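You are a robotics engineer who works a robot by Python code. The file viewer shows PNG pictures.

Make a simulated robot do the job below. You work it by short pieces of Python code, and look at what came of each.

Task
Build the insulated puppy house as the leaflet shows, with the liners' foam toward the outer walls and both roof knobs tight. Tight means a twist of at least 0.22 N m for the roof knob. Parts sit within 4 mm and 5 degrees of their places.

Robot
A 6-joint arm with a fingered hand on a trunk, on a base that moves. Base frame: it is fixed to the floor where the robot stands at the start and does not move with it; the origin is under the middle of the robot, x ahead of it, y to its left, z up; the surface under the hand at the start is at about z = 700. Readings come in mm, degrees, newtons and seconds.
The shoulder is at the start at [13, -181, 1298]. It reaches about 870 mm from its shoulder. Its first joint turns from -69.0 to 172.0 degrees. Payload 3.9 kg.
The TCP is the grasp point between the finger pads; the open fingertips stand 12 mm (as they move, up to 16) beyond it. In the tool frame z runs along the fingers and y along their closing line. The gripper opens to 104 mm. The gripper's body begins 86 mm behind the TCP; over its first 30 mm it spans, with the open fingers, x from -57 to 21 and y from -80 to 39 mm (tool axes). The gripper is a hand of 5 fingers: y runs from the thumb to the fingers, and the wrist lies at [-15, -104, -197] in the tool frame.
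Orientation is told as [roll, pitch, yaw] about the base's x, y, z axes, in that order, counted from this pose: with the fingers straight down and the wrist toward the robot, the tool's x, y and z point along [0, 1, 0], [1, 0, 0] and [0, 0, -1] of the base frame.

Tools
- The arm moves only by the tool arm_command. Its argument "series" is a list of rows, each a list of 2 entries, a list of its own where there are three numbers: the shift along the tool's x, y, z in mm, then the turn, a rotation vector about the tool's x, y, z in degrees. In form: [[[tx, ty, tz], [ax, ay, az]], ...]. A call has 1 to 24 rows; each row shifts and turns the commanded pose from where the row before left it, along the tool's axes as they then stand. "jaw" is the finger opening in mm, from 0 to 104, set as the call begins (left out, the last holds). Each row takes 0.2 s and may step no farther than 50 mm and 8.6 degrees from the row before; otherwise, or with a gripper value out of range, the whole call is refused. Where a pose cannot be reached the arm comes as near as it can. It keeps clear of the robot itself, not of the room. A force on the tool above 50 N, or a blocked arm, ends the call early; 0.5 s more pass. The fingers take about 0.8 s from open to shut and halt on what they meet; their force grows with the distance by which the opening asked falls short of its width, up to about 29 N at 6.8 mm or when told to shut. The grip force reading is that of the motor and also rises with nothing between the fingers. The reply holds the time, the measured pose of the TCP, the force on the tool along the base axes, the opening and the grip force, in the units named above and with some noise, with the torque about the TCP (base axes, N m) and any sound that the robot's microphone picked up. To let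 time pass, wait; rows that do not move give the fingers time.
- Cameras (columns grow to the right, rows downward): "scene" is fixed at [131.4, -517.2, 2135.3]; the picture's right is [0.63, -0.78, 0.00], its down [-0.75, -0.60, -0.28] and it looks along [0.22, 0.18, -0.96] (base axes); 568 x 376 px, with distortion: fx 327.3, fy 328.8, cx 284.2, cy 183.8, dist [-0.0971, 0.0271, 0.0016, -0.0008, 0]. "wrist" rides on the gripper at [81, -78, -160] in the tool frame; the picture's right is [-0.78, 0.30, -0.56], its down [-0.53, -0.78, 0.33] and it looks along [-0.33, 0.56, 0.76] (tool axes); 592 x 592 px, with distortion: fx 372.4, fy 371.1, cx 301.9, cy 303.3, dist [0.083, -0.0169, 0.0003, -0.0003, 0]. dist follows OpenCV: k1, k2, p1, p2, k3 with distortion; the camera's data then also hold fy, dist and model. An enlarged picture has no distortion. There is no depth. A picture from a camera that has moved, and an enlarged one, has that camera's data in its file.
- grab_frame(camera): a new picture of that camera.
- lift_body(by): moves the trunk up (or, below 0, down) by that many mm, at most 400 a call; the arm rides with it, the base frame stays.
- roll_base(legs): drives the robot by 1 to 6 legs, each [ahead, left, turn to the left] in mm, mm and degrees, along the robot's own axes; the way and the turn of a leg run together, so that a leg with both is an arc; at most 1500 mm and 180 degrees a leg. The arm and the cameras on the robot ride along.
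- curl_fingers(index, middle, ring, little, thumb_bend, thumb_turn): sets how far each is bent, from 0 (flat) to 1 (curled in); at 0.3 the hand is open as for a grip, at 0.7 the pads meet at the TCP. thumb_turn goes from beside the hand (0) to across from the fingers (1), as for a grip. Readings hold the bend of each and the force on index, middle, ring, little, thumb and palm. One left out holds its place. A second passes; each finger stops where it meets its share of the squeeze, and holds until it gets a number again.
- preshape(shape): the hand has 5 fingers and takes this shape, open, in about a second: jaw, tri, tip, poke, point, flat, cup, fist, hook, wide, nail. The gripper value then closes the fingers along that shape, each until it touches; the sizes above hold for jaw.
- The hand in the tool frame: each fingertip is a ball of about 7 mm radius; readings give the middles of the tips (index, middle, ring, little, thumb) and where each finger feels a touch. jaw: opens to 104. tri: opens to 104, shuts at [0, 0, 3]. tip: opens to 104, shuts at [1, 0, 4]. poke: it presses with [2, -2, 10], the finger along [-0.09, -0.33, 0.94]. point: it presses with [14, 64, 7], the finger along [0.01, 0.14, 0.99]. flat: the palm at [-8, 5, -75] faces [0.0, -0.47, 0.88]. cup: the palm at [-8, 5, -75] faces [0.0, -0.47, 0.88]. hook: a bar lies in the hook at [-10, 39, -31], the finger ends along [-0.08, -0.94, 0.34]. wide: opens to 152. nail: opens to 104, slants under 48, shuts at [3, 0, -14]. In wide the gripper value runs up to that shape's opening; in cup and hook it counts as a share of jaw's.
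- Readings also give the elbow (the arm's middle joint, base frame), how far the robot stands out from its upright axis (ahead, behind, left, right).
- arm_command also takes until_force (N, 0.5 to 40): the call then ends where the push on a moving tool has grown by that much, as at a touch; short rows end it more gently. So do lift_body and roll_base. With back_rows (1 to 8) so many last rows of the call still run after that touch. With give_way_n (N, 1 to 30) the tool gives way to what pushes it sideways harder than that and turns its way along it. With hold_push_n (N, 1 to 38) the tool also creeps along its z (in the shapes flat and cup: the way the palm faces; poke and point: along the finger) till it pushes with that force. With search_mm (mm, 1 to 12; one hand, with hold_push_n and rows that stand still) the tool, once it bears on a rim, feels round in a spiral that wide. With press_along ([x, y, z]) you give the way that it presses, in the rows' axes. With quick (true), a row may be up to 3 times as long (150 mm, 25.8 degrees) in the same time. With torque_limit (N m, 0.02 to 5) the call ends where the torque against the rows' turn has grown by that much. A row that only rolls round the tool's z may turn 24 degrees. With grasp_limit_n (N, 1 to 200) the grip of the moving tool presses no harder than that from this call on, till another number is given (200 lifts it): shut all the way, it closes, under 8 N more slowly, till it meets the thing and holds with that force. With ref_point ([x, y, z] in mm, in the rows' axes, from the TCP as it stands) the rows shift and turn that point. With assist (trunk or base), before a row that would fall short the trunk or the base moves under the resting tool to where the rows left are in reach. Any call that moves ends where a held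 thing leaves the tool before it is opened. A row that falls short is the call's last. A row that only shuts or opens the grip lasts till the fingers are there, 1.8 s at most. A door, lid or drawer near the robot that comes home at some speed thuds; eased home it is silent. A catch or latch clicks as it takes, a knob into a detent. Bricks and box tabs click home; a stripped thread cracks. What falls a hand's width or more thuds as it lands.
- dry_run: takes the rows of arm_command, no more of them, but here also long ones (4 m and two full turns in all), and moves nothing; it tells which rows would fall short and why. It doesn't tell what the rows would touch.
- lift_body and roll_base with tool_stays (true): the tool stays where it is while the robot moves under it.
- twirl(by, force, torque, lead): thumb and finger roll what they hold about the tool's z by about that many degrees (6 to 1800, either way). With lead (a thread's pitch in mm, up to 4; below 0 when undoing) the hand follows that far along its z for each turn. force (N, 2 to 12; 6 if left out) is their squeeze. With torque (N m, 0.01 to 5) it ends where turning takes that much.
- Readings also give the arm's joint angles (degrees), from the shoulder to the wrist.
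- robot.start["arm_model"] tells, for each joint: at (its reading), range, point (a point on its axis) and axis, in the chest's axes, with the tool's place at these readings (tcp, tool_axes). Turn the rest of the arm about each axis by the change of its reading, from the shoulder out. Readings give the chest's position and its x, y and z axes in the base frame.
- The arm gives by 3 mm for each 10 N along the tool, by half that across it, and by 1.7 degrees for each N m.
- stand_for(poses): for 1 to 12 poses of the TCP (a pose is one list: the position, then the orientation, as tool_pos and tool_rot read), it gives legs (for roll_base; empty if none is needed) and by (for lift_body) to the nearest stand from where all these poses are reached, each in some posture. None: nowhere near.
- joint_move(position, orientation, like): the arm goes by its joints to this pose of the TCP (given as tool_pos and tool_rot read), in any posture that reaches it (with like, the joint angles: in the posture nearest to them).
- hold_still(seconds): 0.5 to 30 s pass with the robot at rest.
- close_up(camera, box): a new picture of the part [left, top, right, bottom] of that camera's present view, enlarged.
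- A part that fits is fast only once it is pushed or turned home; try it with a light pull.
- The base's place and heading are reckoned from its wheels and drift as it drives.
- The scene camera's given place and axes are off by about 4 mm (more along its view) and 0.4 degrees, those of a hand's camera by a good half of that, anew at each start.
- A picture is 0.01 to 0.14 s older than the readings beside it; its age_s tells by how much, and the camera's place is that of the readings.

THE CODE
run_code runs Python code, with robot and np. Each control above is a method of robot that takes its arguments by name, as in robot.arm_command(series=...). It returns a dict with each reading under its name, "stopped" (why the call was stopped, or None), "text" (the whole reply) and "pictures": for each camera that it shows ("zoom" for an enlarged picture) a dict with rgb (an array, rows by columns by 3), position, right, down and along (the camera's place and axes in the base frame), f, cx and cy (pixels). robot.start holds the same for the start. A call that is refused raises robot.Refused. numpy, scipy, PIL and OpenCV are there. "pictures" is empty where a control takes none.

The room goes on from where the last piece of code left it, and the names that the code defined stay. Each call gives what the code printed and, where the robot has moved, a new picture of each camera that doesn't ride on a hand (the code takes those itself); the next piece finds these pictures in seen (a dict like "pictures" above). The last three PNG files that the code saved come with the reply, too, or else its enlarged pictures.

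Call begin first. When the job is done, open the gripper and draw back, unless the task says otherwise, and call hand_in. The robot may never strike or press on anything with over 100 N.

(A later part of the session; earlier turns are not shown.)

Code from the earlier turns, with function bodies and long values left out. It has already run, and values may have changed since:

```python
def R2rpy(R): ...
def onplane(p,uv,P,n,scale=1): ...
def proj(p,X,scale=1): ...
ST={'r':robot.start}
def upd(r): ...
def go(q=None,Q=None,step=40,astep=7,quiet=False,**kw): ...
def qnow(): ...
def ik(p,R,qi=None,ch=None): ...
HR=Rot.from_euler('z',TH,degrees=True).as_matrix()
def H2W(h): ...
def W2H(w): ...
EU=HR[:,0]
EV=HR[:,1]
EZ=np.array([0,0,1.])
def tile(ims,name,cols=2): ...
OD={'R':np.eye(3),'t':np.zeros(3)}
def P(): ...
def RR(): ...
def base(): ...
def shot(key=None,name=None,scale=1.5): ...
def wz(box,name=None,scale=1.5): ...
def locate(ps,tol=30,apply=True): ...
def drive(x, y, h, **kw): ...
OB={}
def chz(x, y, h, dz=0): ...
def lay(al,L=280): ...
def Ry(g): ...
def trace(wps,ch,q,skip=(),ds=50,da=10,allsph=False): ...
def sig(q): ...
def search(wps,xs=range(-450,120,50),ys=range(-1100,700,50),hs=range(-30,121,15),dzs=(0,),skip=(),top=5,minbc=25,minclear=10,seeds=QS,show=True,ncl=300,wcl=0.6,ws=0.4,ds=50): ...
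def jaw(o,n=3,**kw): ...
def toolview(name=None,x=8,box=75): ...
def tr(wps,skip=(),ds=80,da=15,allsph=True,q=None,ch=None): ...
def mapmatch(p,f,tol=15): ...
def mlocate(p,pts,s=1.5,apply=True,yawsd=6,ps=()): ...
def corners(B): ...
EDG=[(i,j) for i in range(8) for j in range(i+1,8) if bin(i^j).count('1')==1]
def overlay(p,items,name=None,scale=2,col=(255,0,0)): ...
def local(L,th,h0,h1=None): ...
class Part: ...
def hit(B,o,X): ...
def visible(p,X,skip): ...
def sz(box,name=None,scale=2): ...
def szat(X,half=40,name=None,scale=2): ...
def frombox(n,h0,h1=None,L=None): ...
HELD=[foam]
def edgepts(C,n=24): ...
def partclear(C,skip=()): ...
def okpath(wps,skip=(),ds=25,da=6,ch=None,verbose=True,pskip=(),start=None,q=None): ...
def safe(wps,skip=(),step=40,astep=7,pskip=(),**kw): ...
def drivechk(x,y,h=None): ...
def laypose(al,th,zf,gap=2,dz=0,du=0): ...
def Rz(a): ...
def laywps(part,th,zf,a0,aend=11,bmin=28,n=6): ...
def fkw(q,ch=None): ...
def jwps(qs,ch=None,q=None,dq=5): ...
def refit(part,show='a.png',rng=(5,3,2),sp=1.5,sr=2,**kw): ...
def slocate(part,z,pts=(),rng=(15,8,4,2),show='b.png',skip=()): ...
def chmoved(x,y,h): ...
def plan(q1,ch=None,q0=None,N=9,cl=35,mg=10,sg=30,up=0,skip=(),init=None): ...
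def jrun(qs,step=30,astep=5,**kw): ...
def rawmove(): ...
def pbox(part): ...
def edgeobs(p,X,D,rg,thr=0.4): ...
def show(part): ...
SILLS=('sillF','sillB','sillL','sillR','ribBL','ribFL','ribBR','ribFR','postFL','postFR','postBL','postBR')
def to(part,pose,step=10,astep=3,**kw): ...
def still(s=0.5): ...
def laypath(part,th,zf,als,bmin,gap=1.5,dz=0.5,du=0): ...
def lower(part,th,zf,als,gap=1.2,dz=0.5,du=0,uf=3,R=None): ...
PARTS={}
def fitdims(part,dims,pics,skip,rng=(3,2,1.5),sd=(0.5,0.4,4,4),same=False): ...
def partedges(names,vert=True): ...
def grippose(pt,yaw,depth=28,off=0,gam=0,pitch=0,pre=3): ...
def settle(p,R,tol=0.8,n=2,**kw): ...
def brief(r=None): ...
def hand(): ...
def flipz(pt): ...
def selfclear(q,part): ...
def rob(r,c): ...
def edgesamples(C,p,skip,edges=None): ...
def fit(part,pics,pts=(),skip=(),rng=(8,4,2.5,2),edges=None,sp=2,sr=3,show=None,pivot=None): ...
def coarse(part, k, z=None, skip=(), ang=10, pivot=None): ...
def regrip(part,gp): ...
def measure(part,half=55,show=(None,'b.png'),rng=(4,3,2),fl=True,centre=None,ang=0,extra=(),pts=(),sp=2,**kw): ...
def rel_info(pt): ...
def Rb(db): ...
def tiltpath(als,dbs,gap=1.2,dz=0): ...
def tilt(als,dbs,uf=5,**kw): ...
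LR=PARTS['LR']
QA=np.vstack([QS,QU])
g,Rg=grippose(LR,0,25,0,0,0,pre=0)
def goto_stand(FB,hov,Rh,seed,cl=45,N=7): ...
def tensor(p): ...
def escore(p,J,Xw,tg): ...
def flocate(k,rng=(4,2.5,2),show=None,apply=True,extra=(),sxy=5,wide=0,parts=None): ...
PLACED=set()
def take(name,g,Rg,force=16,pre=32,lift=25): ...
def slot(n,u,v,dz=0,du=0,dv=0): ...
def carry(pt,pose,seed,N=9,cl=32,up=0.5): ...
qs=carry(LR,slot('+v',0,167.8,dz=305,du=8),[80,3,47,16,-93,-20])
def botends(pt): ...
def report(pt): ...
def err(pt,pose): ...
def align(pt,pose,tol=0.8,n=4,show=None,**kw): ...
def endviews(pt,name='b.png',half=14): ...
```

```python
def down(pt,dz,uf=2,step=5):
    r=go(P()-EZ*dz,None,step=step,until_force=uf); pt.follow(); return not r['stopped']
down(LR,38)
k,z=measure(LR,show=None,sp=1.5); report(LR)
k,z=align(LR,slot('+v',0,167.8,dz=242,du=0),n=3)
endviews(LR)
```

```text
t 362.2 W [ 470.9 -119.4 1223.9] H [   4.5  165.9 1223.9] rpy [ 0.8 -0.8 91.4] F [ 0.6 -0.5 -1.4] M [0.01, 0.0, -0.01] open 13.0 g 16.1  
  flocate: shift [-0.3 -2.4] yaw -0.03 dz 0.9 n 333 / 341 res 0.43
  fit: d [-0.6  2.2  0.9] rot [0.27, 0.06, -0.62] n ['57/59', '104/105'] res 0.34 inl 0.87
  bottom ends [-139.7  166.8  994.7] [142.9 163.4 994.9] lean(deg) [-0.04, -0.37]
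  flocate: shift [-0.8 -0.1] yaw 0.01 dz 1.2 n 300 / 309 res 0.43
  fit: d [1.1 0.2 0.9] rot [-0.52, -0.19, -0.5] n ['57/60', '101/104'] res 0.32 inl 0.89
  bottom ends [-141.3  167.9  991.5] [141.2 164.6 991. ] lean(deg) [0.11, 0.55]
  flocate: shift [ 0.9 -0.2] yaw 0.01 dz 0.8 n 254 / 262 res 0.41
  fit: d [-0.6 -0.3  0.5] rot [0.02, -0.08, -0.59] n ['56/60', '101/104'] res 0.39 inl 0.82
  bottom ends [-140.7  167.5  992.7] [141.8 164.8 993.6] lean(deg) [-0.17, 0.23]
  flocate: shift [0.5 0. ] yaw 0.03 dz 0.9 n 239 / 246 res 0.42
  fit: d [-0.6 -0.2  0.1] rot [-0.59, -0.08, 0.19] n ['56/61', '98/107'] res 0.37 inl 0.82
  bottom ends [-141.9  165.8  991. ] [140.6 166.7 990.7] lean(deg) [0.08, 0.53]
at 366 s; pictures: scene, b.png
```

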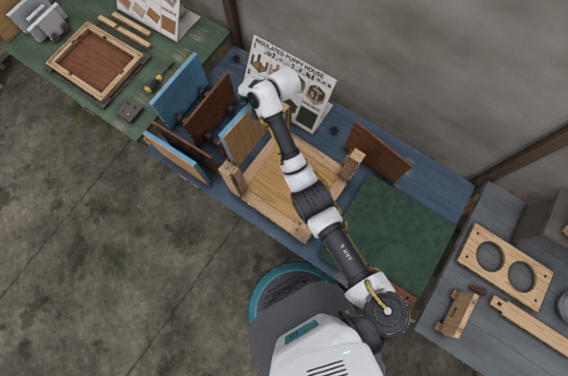

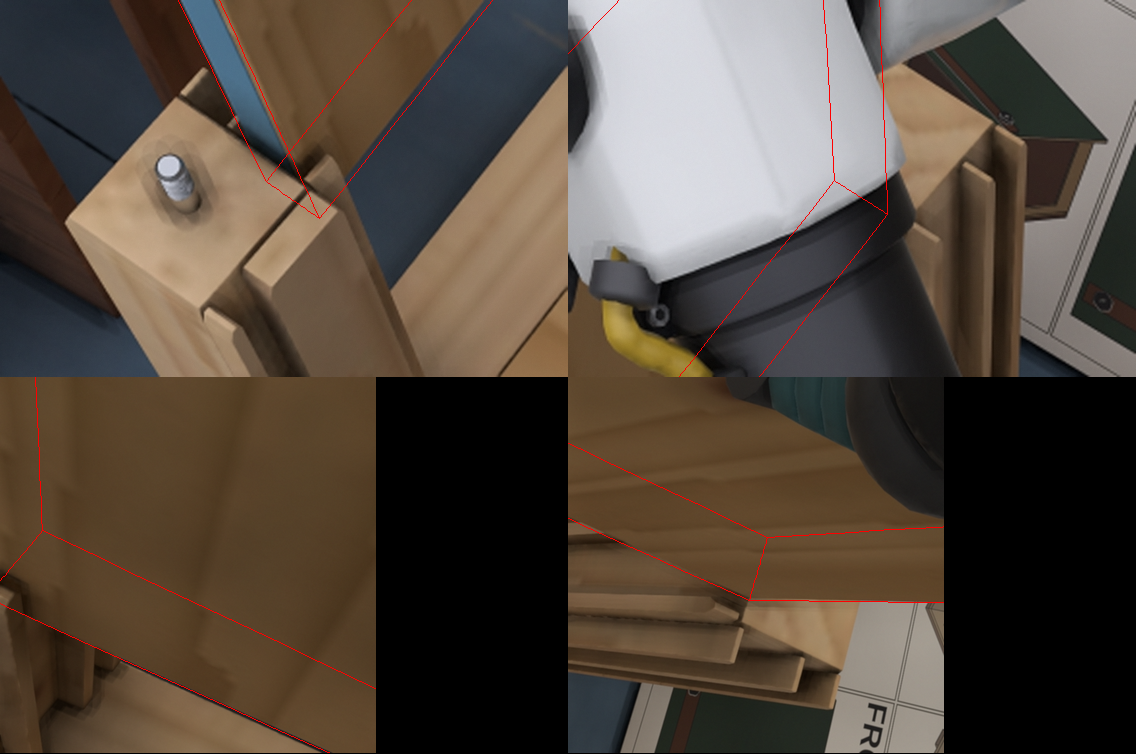

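```python
ok=down(LR,22,step=3)
endviews(LR); hand()
```

```text
t 368.1 W [ 468.9 -116.7 1196.3] H [   2.6  168.7 1196.3] rpy [ 1.2 -1.  93.2] F [ 1.1  0.4 -2.5] M [-0.01, -0.01, -0.02] open 13.4 g 15.4  
  open 13.4 g 15.4 ff [8.8, 6.5, 0.1, 0.0, 15.5, 0.1] touch [[8.8, 8.6, 3.9], [-9.1, 9.0, 3.4], None, None, [1.1, -10.7, 3.3]]
at 368 s; pictures: scene, b.png
```

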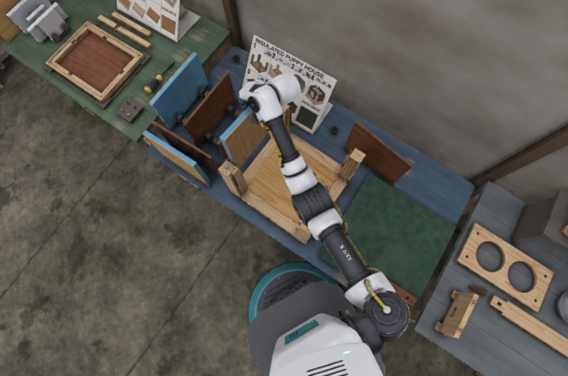

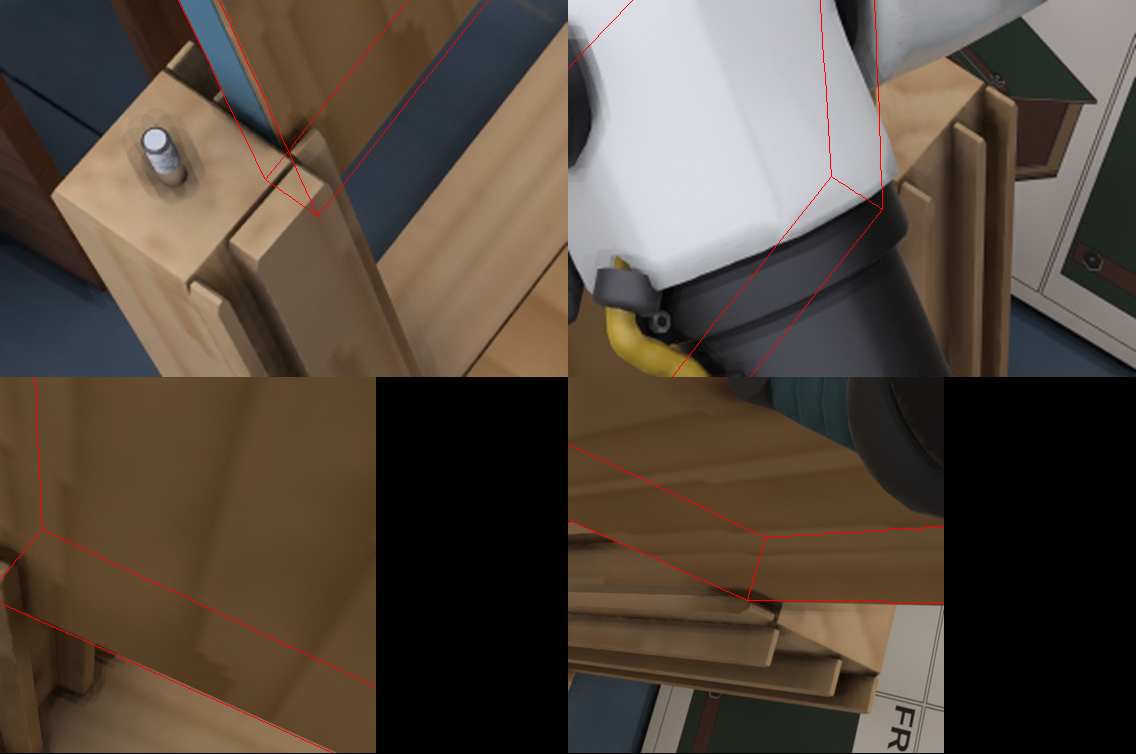

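```python
def slide(pt,pose,ztop_tcp,uf=5,seg=70,skip=()):
    gp=(P()-pt.t)@pt.R; p0=pose[0]@gp+pose[1]; R=RR(); H0=HELD[:]; HELD.clear()
    try:
        while P()[2]>ztop_tcp+1.2:
            zt=max(ztop_tcp,P()[2]-seg); zt=ztop_tcp if zt-ztop_tcp<10 else zt
            r=safe([(np.r_[p0[:2],zt],R)],step=5,until_force=uf,skip=skip)
            if r['stopped'] or zt==ztop_tcp: break
    finally: HELD[:]=H0; pt.follow()
    return r
r=slide(LR,slot('+v',0,167.8),990); r=slide(LR,slot('+v',0,167.8),972,uf=4); jaw(0); brief(); report(LR)
```

```text
check: margin 24 err 0 sig 92 dq 3 arm 79 studR 8  q [ 61.   1.  57.  17. -84. -22.]
t 371.6 W [ 470.  -117.3 1126.4] H [   3.7  168.  1126.4] rpy [ 1.2 -1.  93.1] F [-0.4  0.2 -2.1] M [-0.03, -0.01, -0.05] open 13.4 g 16.0  
  check: margin 24 err 0 sig 87 dq 3 arm 51 studR 8  q [ 57.   1.  53.  18. -76. -25.]
t 375.1 W [ 467.8 -117.6 1055.1] H [   1.5  167.9 1055.1] rpy [ 1.3 -0.9 93.5] F [ 0.6 -1.4 -1.9] M [0.0, -0.02, -0.03] open 13.5 g 16.1  
  check: margin 24 err 0 sig 69 dq 4 arm 40 studR 8  q [ 55.   1.  45.  19. -66. -28.]
t 378.4 W [ 469.7 -116.4  991.9] H [  3.5 168.9 991.9] rpy [ 1.1 -1.3 93.5] F [-0.9 -0.3 -1.4] M [0.02, 0.0, -0.02] open 13.8 g 16.1  
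  check: margin 24 err 0 sig 62 dq 3 arm 40 studR 8  q [ 55.   1.  42.  20. -63. -30.]
t 379.8 W [ 470.2 -115.9  978.3] H [  4.  169.4 978.3] rpy [ 1.1 -1.3 93.5] F [ 0.1  0.1 -1.6] M [0.02, -0.02, -0.04] open 13.7 g 15.7 STOP: stopped in row 4: the force on the tool changed by as much as was asked; the commanded pose now lies on the row's line, as far along as the tool got
t 380.5 W [ 470.2 -116.2  978.3] H [  4.  169.1 978.3] rpy [ 1.  -1.3 93.5] F [-0.2  0.  -1.5] M [0.03, 0.0, -0.07] open 13.2 g 15.8  
   !! mean force: [0.03, -0.06, -1.22]
  bottom ends [-139.8  166.9  750.5] [142.8 169.3 750.6] lean(deg) [-0.02, 0.23]
at 381 s; pictures: scene
```

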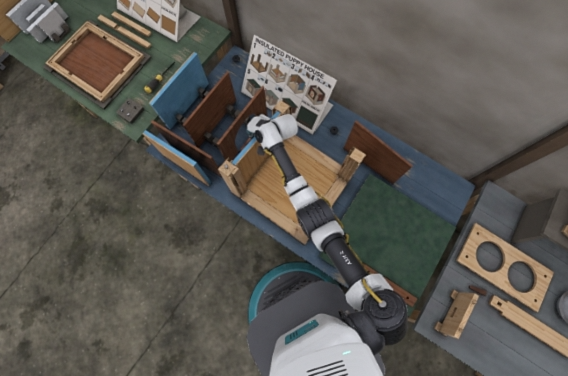

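```python
def release(name,pose,op=40,up=90):
    pt=PARTS[name]; jaw(op,n=4); HELD.clear(); pt.R,pt.t=pose; pt.rel=None
    safe([(P()+EZ*up,None)],step=15); OB[name]=pbox(pt); PLACED.add(name)
def seated(name,show='b.png',half=45):
    pt=PARTS[name]; still(); k=shot(); flocate(k); z=szat(pt.c().mean(0),half); q=Part(pt.loc,pt.R,pt.t)
    fit(q,[k,z],rng=(4,3,2),sp=3,sr=1,skip=(name,),pivot=pt.c().mean(0),edges=[e for e in EDG if e[0]%2 and e[1]%2]); c=W2H(q.c()); print('  top corners',c[1::2].round(1).tolist())
    if show: overlay(z,[pt.c()],show,1.5)
    return k,z
release('LR',slot('+v',0,167.8))
k,z=seated('LR'); overlay(k,[LR.c()],'a.png',1.25)
LF=PARTS['LF']
for gam in (0,-12):
    g,Rg=grippose(LF,0,25,0,gam,0,pre=0); print('gam',gam,g)
    r=search([(g+[0,0,60],Rg),(g,Rg),(g+[0,0,335],Rg)],xs=range(-600,-100,40),ys=range(-200,800,50),hs=range(-30,61,15),dzs=(0,),top=2,minbc=33,seeds=QA)
    Ri=Rz(-86.87-R2rpy(Rg)[2])@Rg
    r=search([(H2W([0,-168,1285]),Ri),(H2W([0,-168,975]),Ri)],xs=range(-300,60,25),ys=range(-300,600,40),hs=range(-45,46,15),dzs=(0,),top=3,minbc=33,seeds=QA)
```

```text
check: margin 24 err 0 sig 62 dq 4 arm 42 studR 8  q [ 58.   1.  54.  18. -77. -25.]
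t 384.1 W [ 469.7 -118.  1067.8] H [   3.3  167.3 1067.8] rpy [ 1.1 -1.2 93.1] F [ 0.3  0.3 -0.9] M [0.02, 0.0, 0.0] open 38.8 g 0.0  
  flocate: shift [-1.2  0.9] yaw -0.00 dz 0.3 n 502 / 553 res 0.39
  fit: d [0.6 0.1 1.5] rot [0.18, 0.02, -0.1] n ['32/32', '26/26'] res 0.25 inl 1.00
  top corners [[-140.7, 158.1, 1025.9], [-140.6, 177.2, 1025.9], [141.9, 157.8, 986.0], [141.9, 176.9, 986.0]]
gam 0 [228.9 144.7 933.9]
21.9 (-560, 50, 45, 0) m21 s54 cl58 LF [ 47.  21.  49.  -3. -64.  29.] [ 73.  22.  54.  -6. -93.  19.]
21.1 (-560, 300, 30, 0) m22 s52 cl58 LF [ 44.  28.  51.  15. -62.   8.] [ 72.  30.  56.   9. -93.   3.]
14.7 (-100, 140, 15, 0) m14 s45 cl92 postFL [  76.   44.   41.  -22. -100.   52.] [ 41.  41.  35.  -6. -74.  76.]
14.0 (-125, 100, 15, 0) m14 s44 cl98 postFL [  78.   39.   39.  -26. -101.   55.] [ 46.  37.  32. -11. -75.  78.]
13.9 (-150, 60, 15, 0) m14 s34 cl104 ribFR [  81.   34.   34.  -29. -100.   59.] [ 52.  32.  25. -18. -74.  81.]
gam -12 [228.9 144.7 933.9]
23.4 (-520, 50, 30, 0) m23 s59 cl53 LF [ 49.   6.  50.  -0. -61.  26.] [ 73.   6.  57.  -1. -92.  23.]
23.0 (-600, 50, 60, 0) m23 s57 cl53 LF [ 28.  47.  58.  29. -58.  39.] [ 60.  51.  64.  22. -92.  29.]
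19.4 (-100, 180, 15, 0) m19 s52 cl80 ribFR [ 67.  52.  50.  -6. -96.  58.] [ 30.  47.  43.   6. -65.  82.]
18.7 (-100, 20, -15, 0) m18 s55 cl80 ribFR [ 79.  -1.  42. -32. -96.  66.] [ 55.  -1.  30. -35. -66.  86.]
18.0 (-150, 20, 0, 0) m17 s52 cl80 ribFR [ 78.  14.  42. -29. -97.  68.] [ 53.  13.  31. -28. -68.  88.]
at 385 s; pictures: scene, b.png, a.png
```

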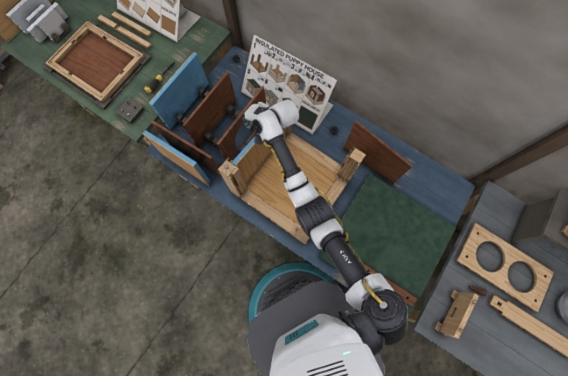

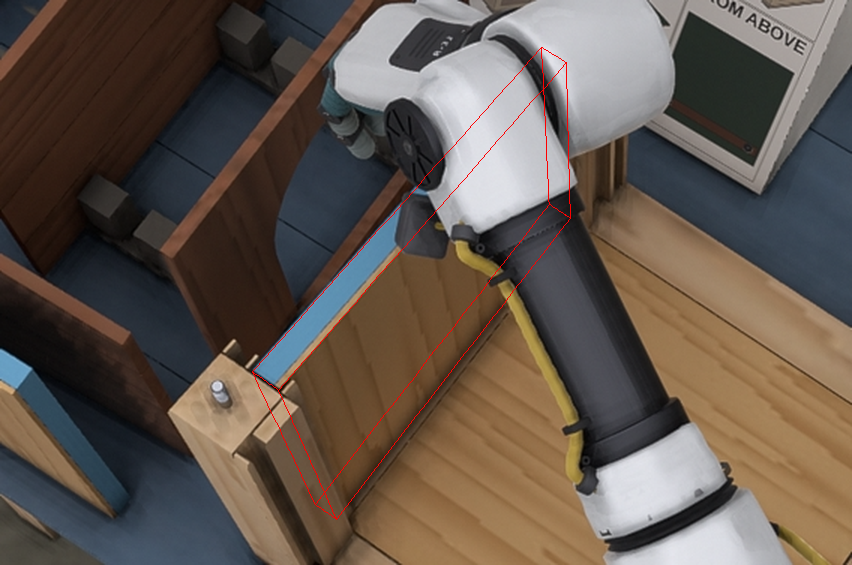

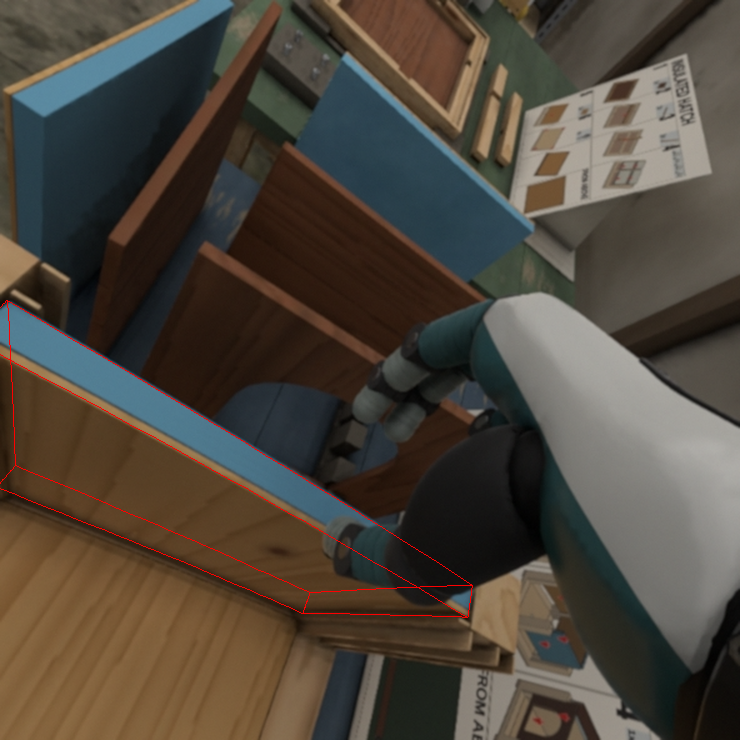

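```python
g,Rg=grippose(LF,0,19,-12,-6,0,pre=0); print(g,R2rpy(Rg))
for b in ((-540,330,15),(-520,300,15),(-540,380,15)):
    okpath([(g,Rg),(g+[0,0,335],Rg)],ch=chz(*b),start=(g+[0,0,60],Rg),q=np.array([45,20,50,10,-64,10.]),skip=('LF',))
safe([(P()+[-10,-30,90],None)])
qs=plan(np.array([48,14,78,14,-98,-10.]),N=5,cl=50); jrun(qs)
assert drivechk(-300,-400,15)>20
drive(-300,-400,15)
```

```text
[230.  132.7 941.4] [6.  0.  5.1]
  check: margin 10 err 12 sig 2 dq 27 arm 21 WF 33  q [ 83.  16.  38.  10. -85.  -1.]
  check: margin 23 err 0 sig 47 dq 8 arm 5 WF 32  q [ 77.  14.  52.  10. -92.   3.]
  check: margin 0 err 36 sig 3 dq 31 arm 20 WF 32  q [ 86.  21.  31.  12. -82.  -6.]
  check: margin 21 err 0 sig 89 dq 5 arm 53 studR 8  q [ 58.   2.  71.  18. -94. -19.]
t 385.7 W [ 459.9 -147.  1157. ] H [  -8.  139. 1157.] rpy [ 1.1 -1.2 93.1] F [ 0.7 -0.  -0.6] M [-0.04, 0.01, 0.0] open 38.8 g 0.1  
  check: margin 17 err 0 sig 119 dq 1 arm 51 studR 8  q [ 48.  15.  78.  15. -98. -10.]
t 387.8 W [ 567.8 -259.7 1098.7] H [  93.5   20.6 1098.7] rpy [-2.8  8.7 74.2] F [-0.5 -0.2  0. ] M [0.0, 0.03, 0.01] open 38.8 g 0.1  
drive: arm 19 studR 8 part 1000000000  base 44
Traceback (most recent call last):
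  File "code105", line 7, in <module>
    assert drivechk(-300,-400,15)>20
           ^^^^^^^^^^^^^^^^^^^^^^^^^
AssertionError
at 388 s; pictures: scene
```

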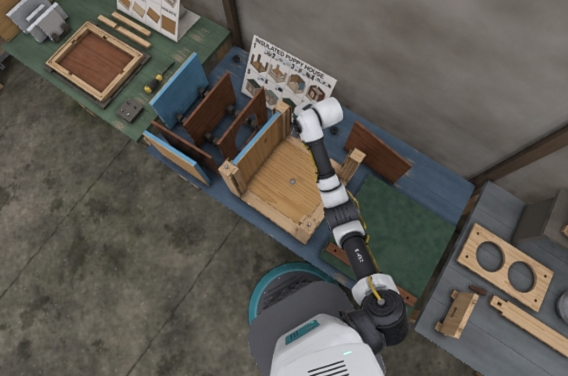

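```python
QTRAV=np.array([66,16,62,14,-97,-8.])
jrun([QTRAV])
assert drivechk(-350,-350,15)>35
drive(-350,-350,15)
goto_stand((-505,300,15),g+[-15,0,190],Rg,[55,15,60,10,-80,10])
jaw(32); still(); k=shot(); flocate(k,wide=25,show='a.png'); locate([k],apply=False); print(base())
```

```text
check: margin 17 err 0 sig 97 dq 2 arm 50 studR 6  q [ 66.  16.  62.  14. -97.  -8.]
t 389.2 W [ 615.6 -230.5 1202.6] H [ 142.9   47.  1202.6] rpy [ 0.7  5.5 68.6] F [ 0.1  0.3 -0.7] M [0.05, -0.01, 0.01] open 38.8 g 0.1  
drive: arm 119 studR 8 part 1000000000  base 44
t 394.7 W [ 371.2 -531.7 1200.8] H [-117.6 -240.3 1200.8] rpy [ 0.6  5.5 16.2] F [ 0.7 -1.3 -0.6] M [0.0, 0.0, 0.03] open 38.8 g 0.0  
base [-350.3 -349.5   15. ] stands out [713.0, 315.0, 284.0, 428.0]
hover q [ 52.1  15.8  72.5  14.  -87.6   7. ] 0.0001368481607161442
  check: margin 18 err 0 sig 97 dq 2 arm 116 studR 29  q [ 52.  16.  73.  14. -87.   7.]
t 396.9 W [ 369.3 -518.  1129.1] H [-118.8 -226.5 1129.1] rpy [ 6.1 -0.1  5.2] F [0.5 0.8 0.2] M [0.01, 0.03, 0.04] open 38.8 g 0.0  
drive: arm 106 studL 33 part 1000000000  base 408
t 401.1 W [ 206.9  135.6 1130.3] H [-245.2  434.9 1130.3] rpy [ 6.  -0.1  5.7] F [0.  0.2 0.2] M [-0.01, 0.02, -0.05] open 38.8 g 0.0  
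base [-513.   295.2   15.3] stands out [711.0, 316.0, 284.0, 424.0]
  wide [179.6   9.   -5.   -6.   71.4]
  flocate: shift [10.4 -2.8] yaw -0.68 dz -0.0 n 473 / 488 res 0.35
matches [207]
shift [-0.1  0.6] yaw -0.15 sd [1.4 2.2 2.8] res 0.49 rest [-0.  -0.  -0.3 -0.  -1.2  0.5]
[-501.3  299.9   14.7]
at 403 s; pictures: scene, a.png
```

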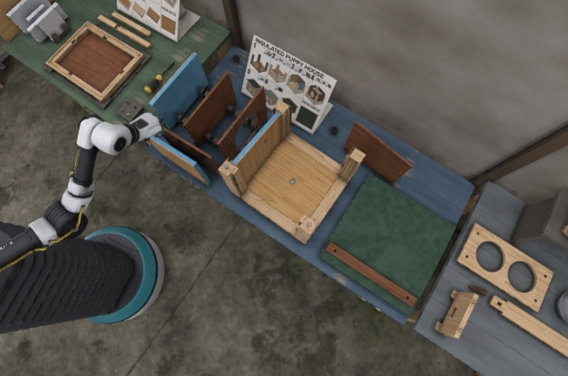

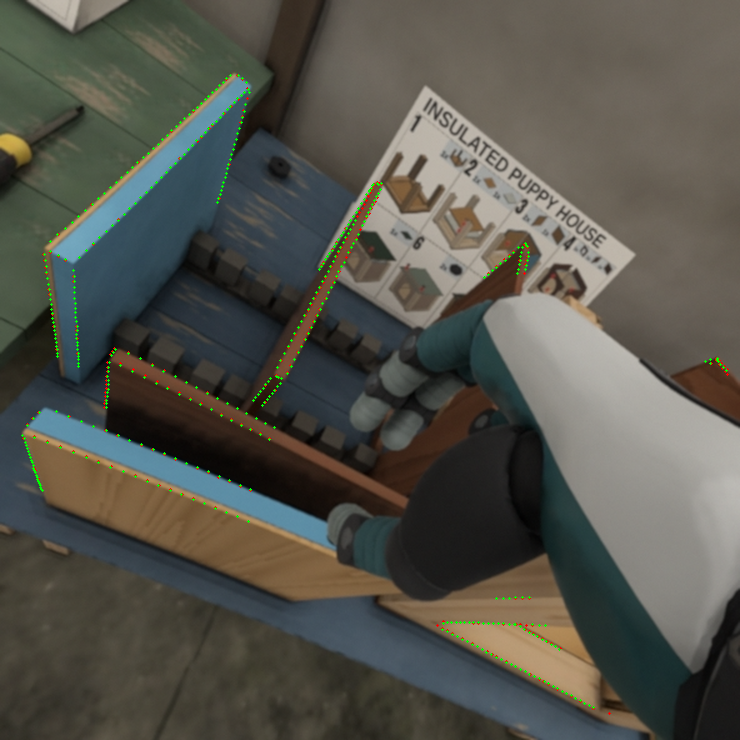

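```python
safe([(g+[0,0,45],Rg)],step=25); settle(g+[0,0,45],Rg)
still(); k=shot(); flocate(k,wide=4)
safe([(g+[-1.5,0,14],Rg)],skip=('LF','WF'),step=8,until_force=2); settle(g+[-1.5,0,14],Rg)
still(); k=shot(None,'a.png',1.25); z=szat(g,20,'b.png',1.5); hand(); print(ST['r']['fingertips'])
```

```text
check: margin 28 err 0 sig 92 dq 4 arm 41 WF 33  q [ 46.  14.  56.  14. -65.   3.]
t 404.2 W [229.3 132.  985. ] H [-223.   430.1  985. ] rpy [ 6.3 -0.1  5.1] F [0.9 0.5 0.7] M [-0.01, 0.0, -0.01] open 32.4 g 0.0  
  wide [145.9   1.    0.    0.  108.3]
  flocate: shift [ 1.  -0.3] yaw -0.07 dz 0.7 n 387 / 411 res 0.33
  check: margin 36 err 0 sig 84 dq 3 arm 90 WB 32  q [ 45.  13.  52.  14. -60.   3.]
t 407.3 W [230.4 133.2 954.3] H [-221.9  431.2  954.3] rpy [ 5.8 -0.2  4.8] F [-0.2  0.1 -0.3] M [0.01, -0.01, 0.04] open 32.4 g 0.1  
  open 32.4 g 0.2 ff [0.1, 0.0, 0.0, 0.0, 0.1, 0.0] touch None
[[9.1, 22.9, 4.1], [-9.4, 23.0, 4.1], [-24.8, -6.5, -55.8], [-36.1, -7.3, -62.0], [-0.2, -24.3, 2.8]]
at 409 s; pictures: scene, a.png, b.png
```

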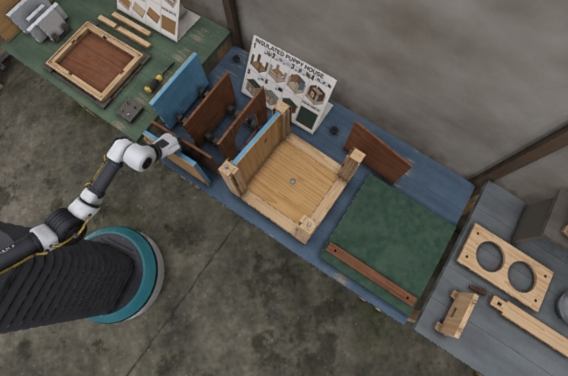

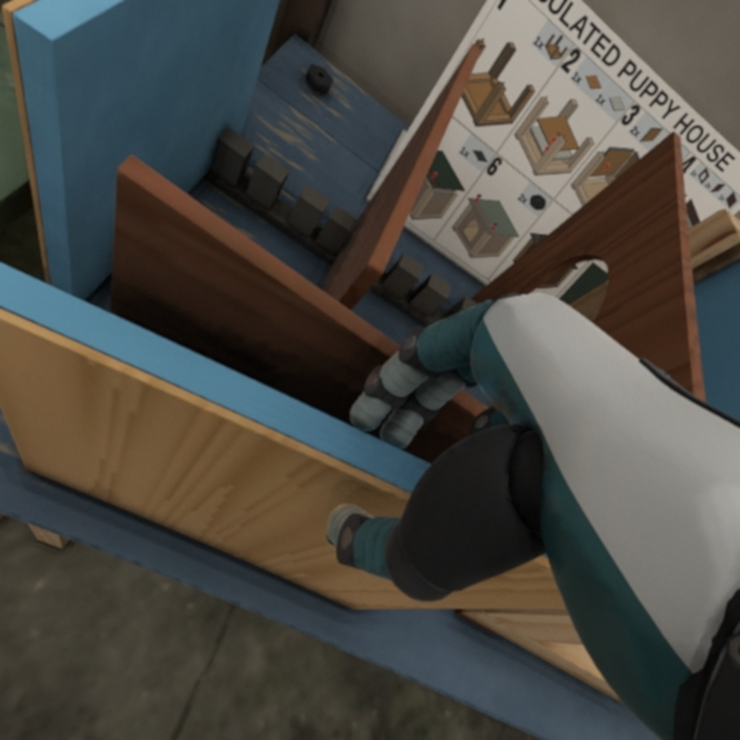

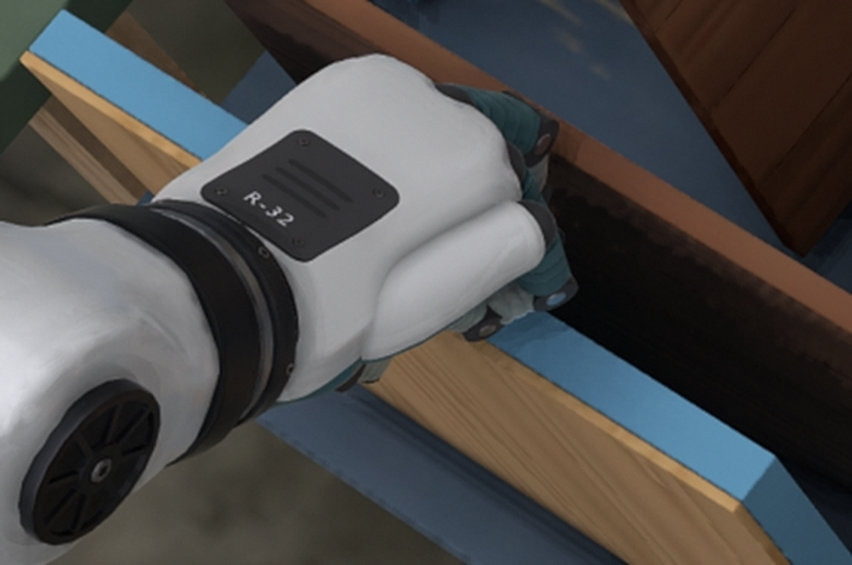

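```python
X=onplane(z,(557,122),P()+RR()[:,0]*-9,RR()[:,0],1.5); print('knuckle in tool',RR().T@(X-P()))
WF=PARTS['WF']; print('WF local of knuckle',(X-WF.t)@WF.R, 'WF top there',np.interp(((X-WF.t)@WF.R)[0],[-141,141],[280,238]))
jaw(27)
g2=g+[-0.5,0,1]
safe([(g2,Rg)],skip=('LF','WF'),step=4,until_force=2)
jaw(0,n=6,grasp_limit_n=7); jaw(0,n=4,grasp_limit_n=18); brief(); hand()
OB.pop('LF')
if LF.R[:,1]@RR()[:,1]<0: flipz(LF)
LF.attach(); HELD[:]=[LF]
safe([(P()+[-4,0,25],None)],step=6,until_force=10,skip=('WF',),pskip=('table',))
k,z=measure(LF,ang=4,show=('a.png','b.png'),sp=3); rel_info(LF)
```

```text
knuckle in tool [ -9.   59.7 -14.1]
WF local of knuckle [  3.2   1.6 269.9] WF top there 258.5269807225949
  check: margin 36 err 0 sig 78 dq 4 arm 82 WB 32  q [ 45.  13.  49.  14. -58.   2.]
t 411.7 W [228.5 131.8 942.1] H [-223.8  430.   942.1] rpy [6.  0.  4.9] F [-0.5  0.2  0.6] M [0.03, 0.01, 0.02] open 27.3 g 0.1  
t 414.3 W [228.5 131.7 942.2] H [-223.8  429.9  942.2] rpy [6.  0.  4.9] F [ 0.4  0.8 -0.5] M [0.01, -0.02, -0.04] open 13.0 g 18.2  
   !! mean force: [-0.02, -0.16, 0.08]
  open 13.0 g 18.2 ff [8.1, 8.8, 0.0, 0.0, 16.7, 0.1] touch [[9.3, 9.3, 4.2], [-7.5, 9.3, 4.0], None, None, [-0.2, -10.4, 2.8]]
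  check: margin 36 err 0 sig 79 dq 3 arm 83 WB 32 part 90 green q [ 44.  14.  56.  14. -63.   4.]
t 415.9 W [224.6 131.8 965.6] H [-227.7  430.1  965.6] rpy [6.  0.  4.9] F [ 0.2  1.  -2.4] M [-0.02, 0.0, -0.01] open 13.0 g 18.1  
  coarse [-2.4  0.8 -0.8] score 47 (median 23)
  flocate: shift [0.6 0.7] yaw 0.04 dz 0.3 n 271 / 301 res 0.30
  fit: d [-2.5  0.4  0.6] rot [0.11, -0.94, -0.11] n ['67/76', '126/145'] res 0.28 inl 0.82
  rel [-180.     8.3 -179.3] grip at [ 13.4   0.9 241.6]
at 416 s; pictures: scene, a.png, b.png
```

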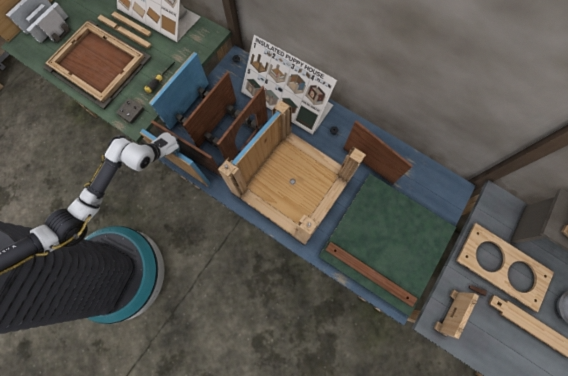

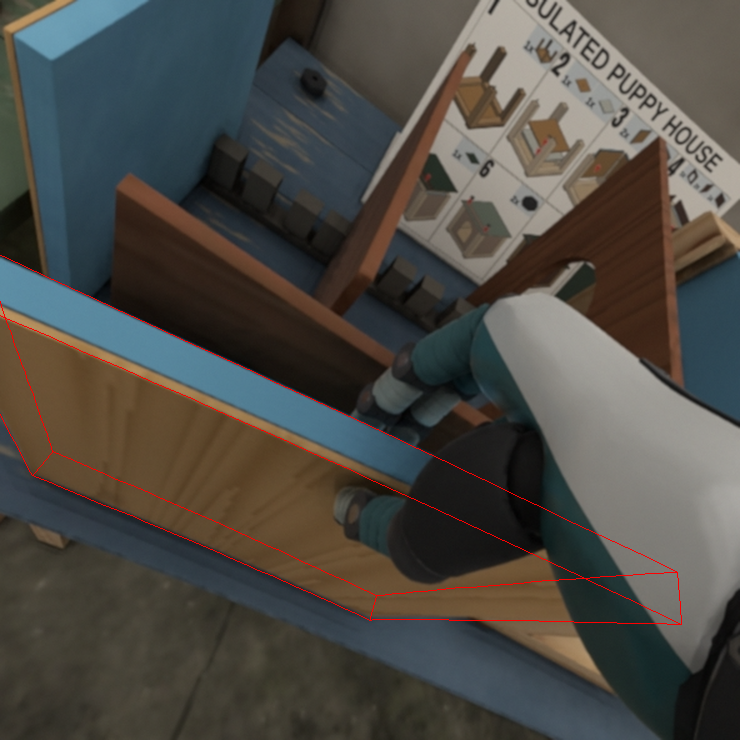

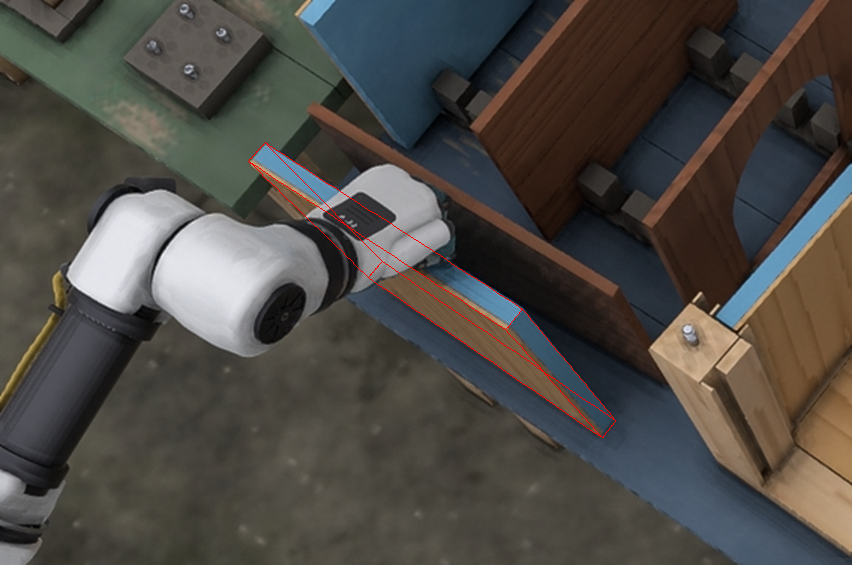

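```python
safe([(P()+[-30,0,60],None),(P()+[-40,-10,320],None)],step=25,skip=('WF',),pskip=('table',))
k=refit(LF,show=None,sp=0.5); rel_info(LF)
FB=(-100,160,15); ch=chmoved(*FB)
p,R=LF.tool_for(*slot('-v',0,-167.8,dz=290)); q,e=ik(p,R,np.array([72,46,45,-15,-98,55.]),ch); print(q,e)
okpath([LF.tool_for(*slot('-v',0,-167.8))],ch=ch,start=(p,R),q=q,pskip=SILLS+('deck',))
p,R=LF.tool_for(*slot('-v',0,-100,dz=310)); qh,e=ik(p,R,q,ch); print(qh,e)
qs=plan(qh,N=8,cl=45,up=0.5); print([round(selfclear(q,LF)) for q in qs]); jrun(qs)
assert drivechk(*FB)>20
drive(*FB); LF.follow()
still(); k=shot(); flocate(k,wide=15)
k,z=measure(LF,ang=4,show=('a.png','b.png'),sp=3); rel_info(LF); report(LF)
```

```text
check: margin 8 err 0 sig 92 dq 7 arm 98 WB 32 part 95 green q [  66.   17.   78.   14. -107.    8.]
t 419.6 W [ 183.8  122.8 1286.5] H [-269.   423.4 1286.5] rpy [6.  0.1 4.9] F [-0.9 -0.2 -1.6] M [-0.04, -0.03, -0.02] open 13.1 g 18.6  
  fit: d [ 0.1  0.  -0.1] rot [0.34, 0.12, 1.5] n ['70/72'] res 0.21 inl 0.99
  rel [179.8   7.9 179.2] grip at [ 13.4   0.8 241.7]
[  64.4   52.4   55.    -7.1 -101.7   57.9] 0.0006214483313505155
  check: margin 13 err 0 sig 58 dq 6 arm 54 ribFR 26 part 17 studR q [ 26.  49.  53.   8. -75.  83.]
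[  61.1   48.7   68.9   -8.4 -114.    60.4] 0.0016567220388435564
[62, 62, 62, 62, 62, 62, 62, 62, 62]
  check: margin 2 err 0 sig 77 dq 4 arm 283 studL 33 part 35 studL q [  61.   49.   69.   -8. -113.   61.]
t 426.5 W [  67.5 -254.  1297.5] H [-405.7   53.5 1297.5] rpy [  8.5  -0.2 -88.2] F [-0.4  0.  -1.6] M [-0.02, 0.01, -0.01] open 13.0 g 18.0  
drive: arm 159 studL 6 part 34 postFR base 50
t 429.3 W [ 469.9 -392.4 1297.5] H [ -11.4 -106.6 1297.5] rpy [  8.3  -0.2 -87.8] F [-0.5 -0.5 -1.5] M [0.03, -0.01, 0.04] open 13.0 g 18.2  
base [-100.8  164.4   15. ] stands out [481.0, 326.0, 293.0, 733.0]
  wide [19.8 -6.  -5.   0.   6.4]
  flocate: shift [-5.3 13.9] yaw -0.18 dz -0.4 n 48 / 50 res 0.87
  coarse [-0. -0. -0.] score 28 (median 13)
  flocate: shift [0.7 1.6] yaw -0.08 dz -0.4 n 51 / 51 res 0.81
  fit: d [ 1.9 -1.  -4. ] rot [0.41, 0.29, 0.1] n ['72/72', '70/170'] res 0.24 inl 0.85
  rel [179.3   8.2 179.1] grip at [ 15.2  -0.3 245.7]
  bottom ends [ 140.4  -88.6 1053.3] [-142.1  -87.4 1052.3] lean(deg) [-0.2, -0.33]
at 430 s; pictures: scene, a.png, b.png
```

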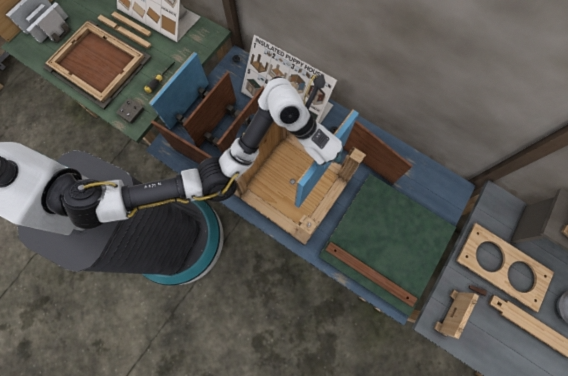

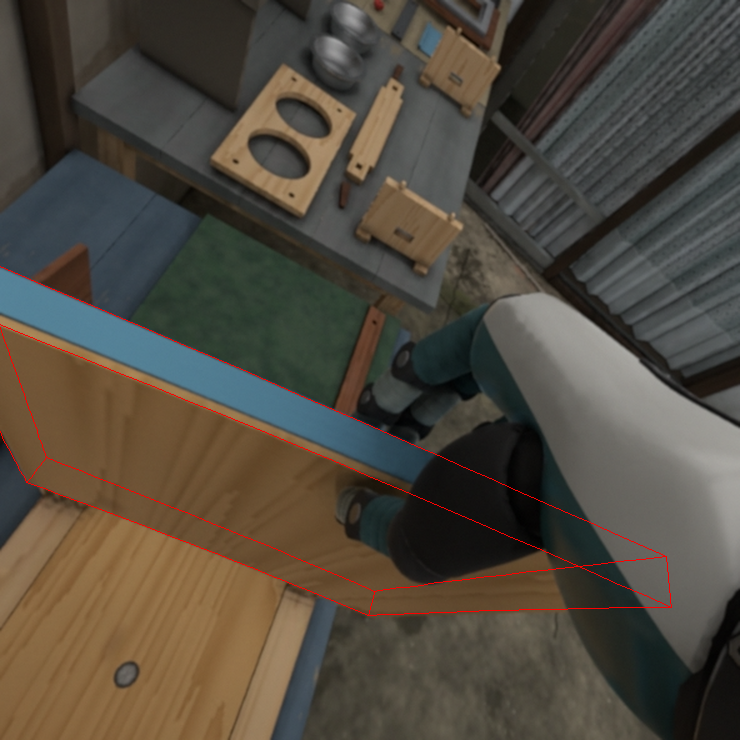

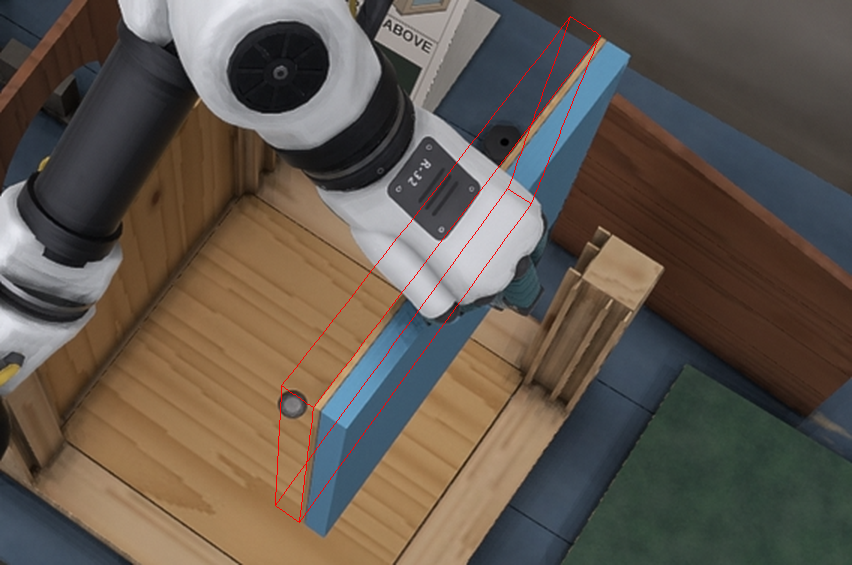

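```python
def slocate(part,z,rng=(3,2),show='b.png',skip=(),wide=25):
    part.follow(); R0_,t0_=part.R.copy(),part.t.copy()
    if wide:
        W,D,Sil=edgesamples(part.c(),z,skip); X=W@part.c(); J=tensor(z); tg=proj(z,X+D)-proj(z,X); tg/=np.linalg.norm(tg,axis=1)[:,None]
        g_=np.arange(-wide,wide+.1,1.); G2=np.array(np.meshgrid(g_,g_,[0])).reshape(3,-1).T; best=(-1,); m=P()
        for yw in (-1,-.5,0,.5,1):
            S=escore(z,J,((X-m)@Rz(yw).T+m)[None]+G2[:,None],tg); i=S.argmax(); best=max(best,(S[i],G2[i,0],G2[i,1],yw,np.median(S)))
        print('  wide',np.array(best)); part.R=Rz(best[3])@part.R; part.t=Rz(best[3])@(part.t-m)+m+[best[1],best[2],0]
    fit(part,[z],rng=rng,sp=np.array([5,5,0.3]),sr=np.array([.15,.15,.5]),show=[show] if show else None,skip=skip)
    G=part.R@R0_.T; G=Rz(np.degrees(np.arctan2(G[1,0],G[0,0]))); m0=(part.loc@R0_.T+t0_).mean(0); m1=part.c().mean(0); m1[2]=m0[2]
    OD['R']=G@OD['R']; OD['t']=G@(OD['t']-m0)+m1; part.follow(); print('  base now',base())
LF.loc=local(282.5,19.5,237.5,277.3) if LF.loc[1,2]<LF.loc[5,2] else local(282.5,19.5,277.3,237.5)
LF.follow(); regrip(LF,[13.4,0.8,239.5]); k=refit(LF,show=None,sp=0.5)
slocate(LF,z)
k,z=measure(LF,show=(None,'b.png'),fl=False); rel_info(LF); report(LF)
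```

```text
fit: d [ 0.   0.1 -0.1] rot [-0.09, -0.02, 0.17] n ['72/72'] res 0.14 inl 1.00
  wide [ 64.2   2.  -22.    0.   11.9]
  fit: d [ 0.2  0.5 -0. ] rot [0.13, -0.04, -0.29] n ['164/188'] res 0.18 inl 0.96
  base now [-97.  164.2  14.8]
  fit: d [-0.1 -0.3 -0.7] rot [0.11, 0.04, -0.02] n ['72/72', '155/170'] res 0.15 inl 0.98
  rel [179.3   8.2 178.9] grip at [ 13.2   0.5 240.2]
  bottom ends [ 139.8 -109.6 1058.5] [-142.7 -107.7 1057.5] lean(deg) [-0.19, -0.36]
at 431 s; pictures: scene, b.png
```

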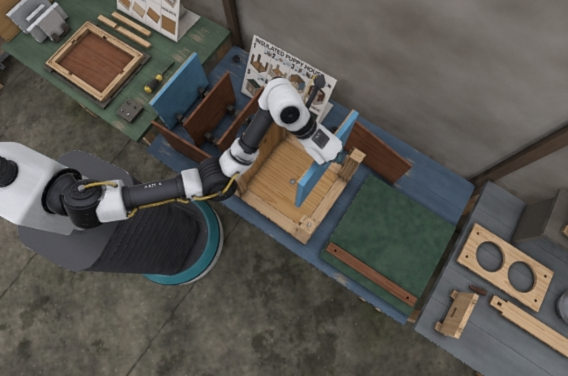

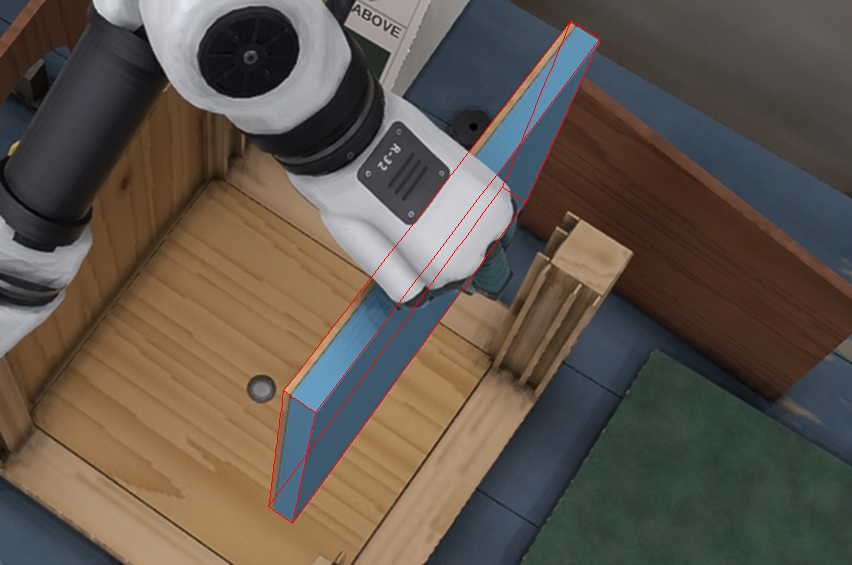

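```python
safe([LF.tool_for(*slot('-v',0,-167.8,dz=305,du=6))],step=15)
k,z=align(LF,slot('-v',0,-167.8,dz=283,du=3),fl=False)
endviews(LF)
```

```text
check: margin 2 err 0 sig 64 dq 6 arm 160 studL 6 part 23 studR q [  69.   50.   52.  -12. -101.   56.]
t 432.1 W [ 476.6 -454.6 1292.4] H [  -8.1 -169.1 1292.4] rpy [  8.1  -0.5 -87.7] F [ 0.4  0.7 -1.8] M [0.01, 0.01, 0.01] open 13.7 g 18.3  
  fit: d [ 0.5 -0.4 -0.9] rot [-0.55, -1.11, 0.94] n ['64/65', '155/166'] res 0.21 inl 0.96
  bottom ends [ 151.8 -168.7 1036.8] [-130.6 -171.5 1029.6] lean(deg) [-1.46, 0.75]
  fit: d [ 0.9 -0.1 -0.3] rot [0.41, -0.0, 0.39] n ['40/63', '121/163'] res 0.61 inl 0.73
  bottom ends [ 144.4 -166.7 1031.2] [-138.  -169.4 1031.7] lean(deg) [0.1, -0.4]
  fit: d [ 0.4 -1.6 -0.2] rot [0.09, 0.02, 0.27] n ['41/62', '107/165'] res 0.68 inl 0.73
  bottom ends [ 144.2 -165.3 1031.6] [-138.3 -167.3 1031.7] lean(deg) [0.02, -0.19]
  fit: d [ 1.   0.9 -1.2] rot [-0.33, -0.64, -0.45] n ['46/57', '131/166'] res 0.62 inl 0.73
  bottom ends [ 148.2 -171.7 1030.8] [-134.2 -168.6 1027.9] lean(deg) [-0.58, 0.48]
at 438 s; pictures: scene, b.png
```

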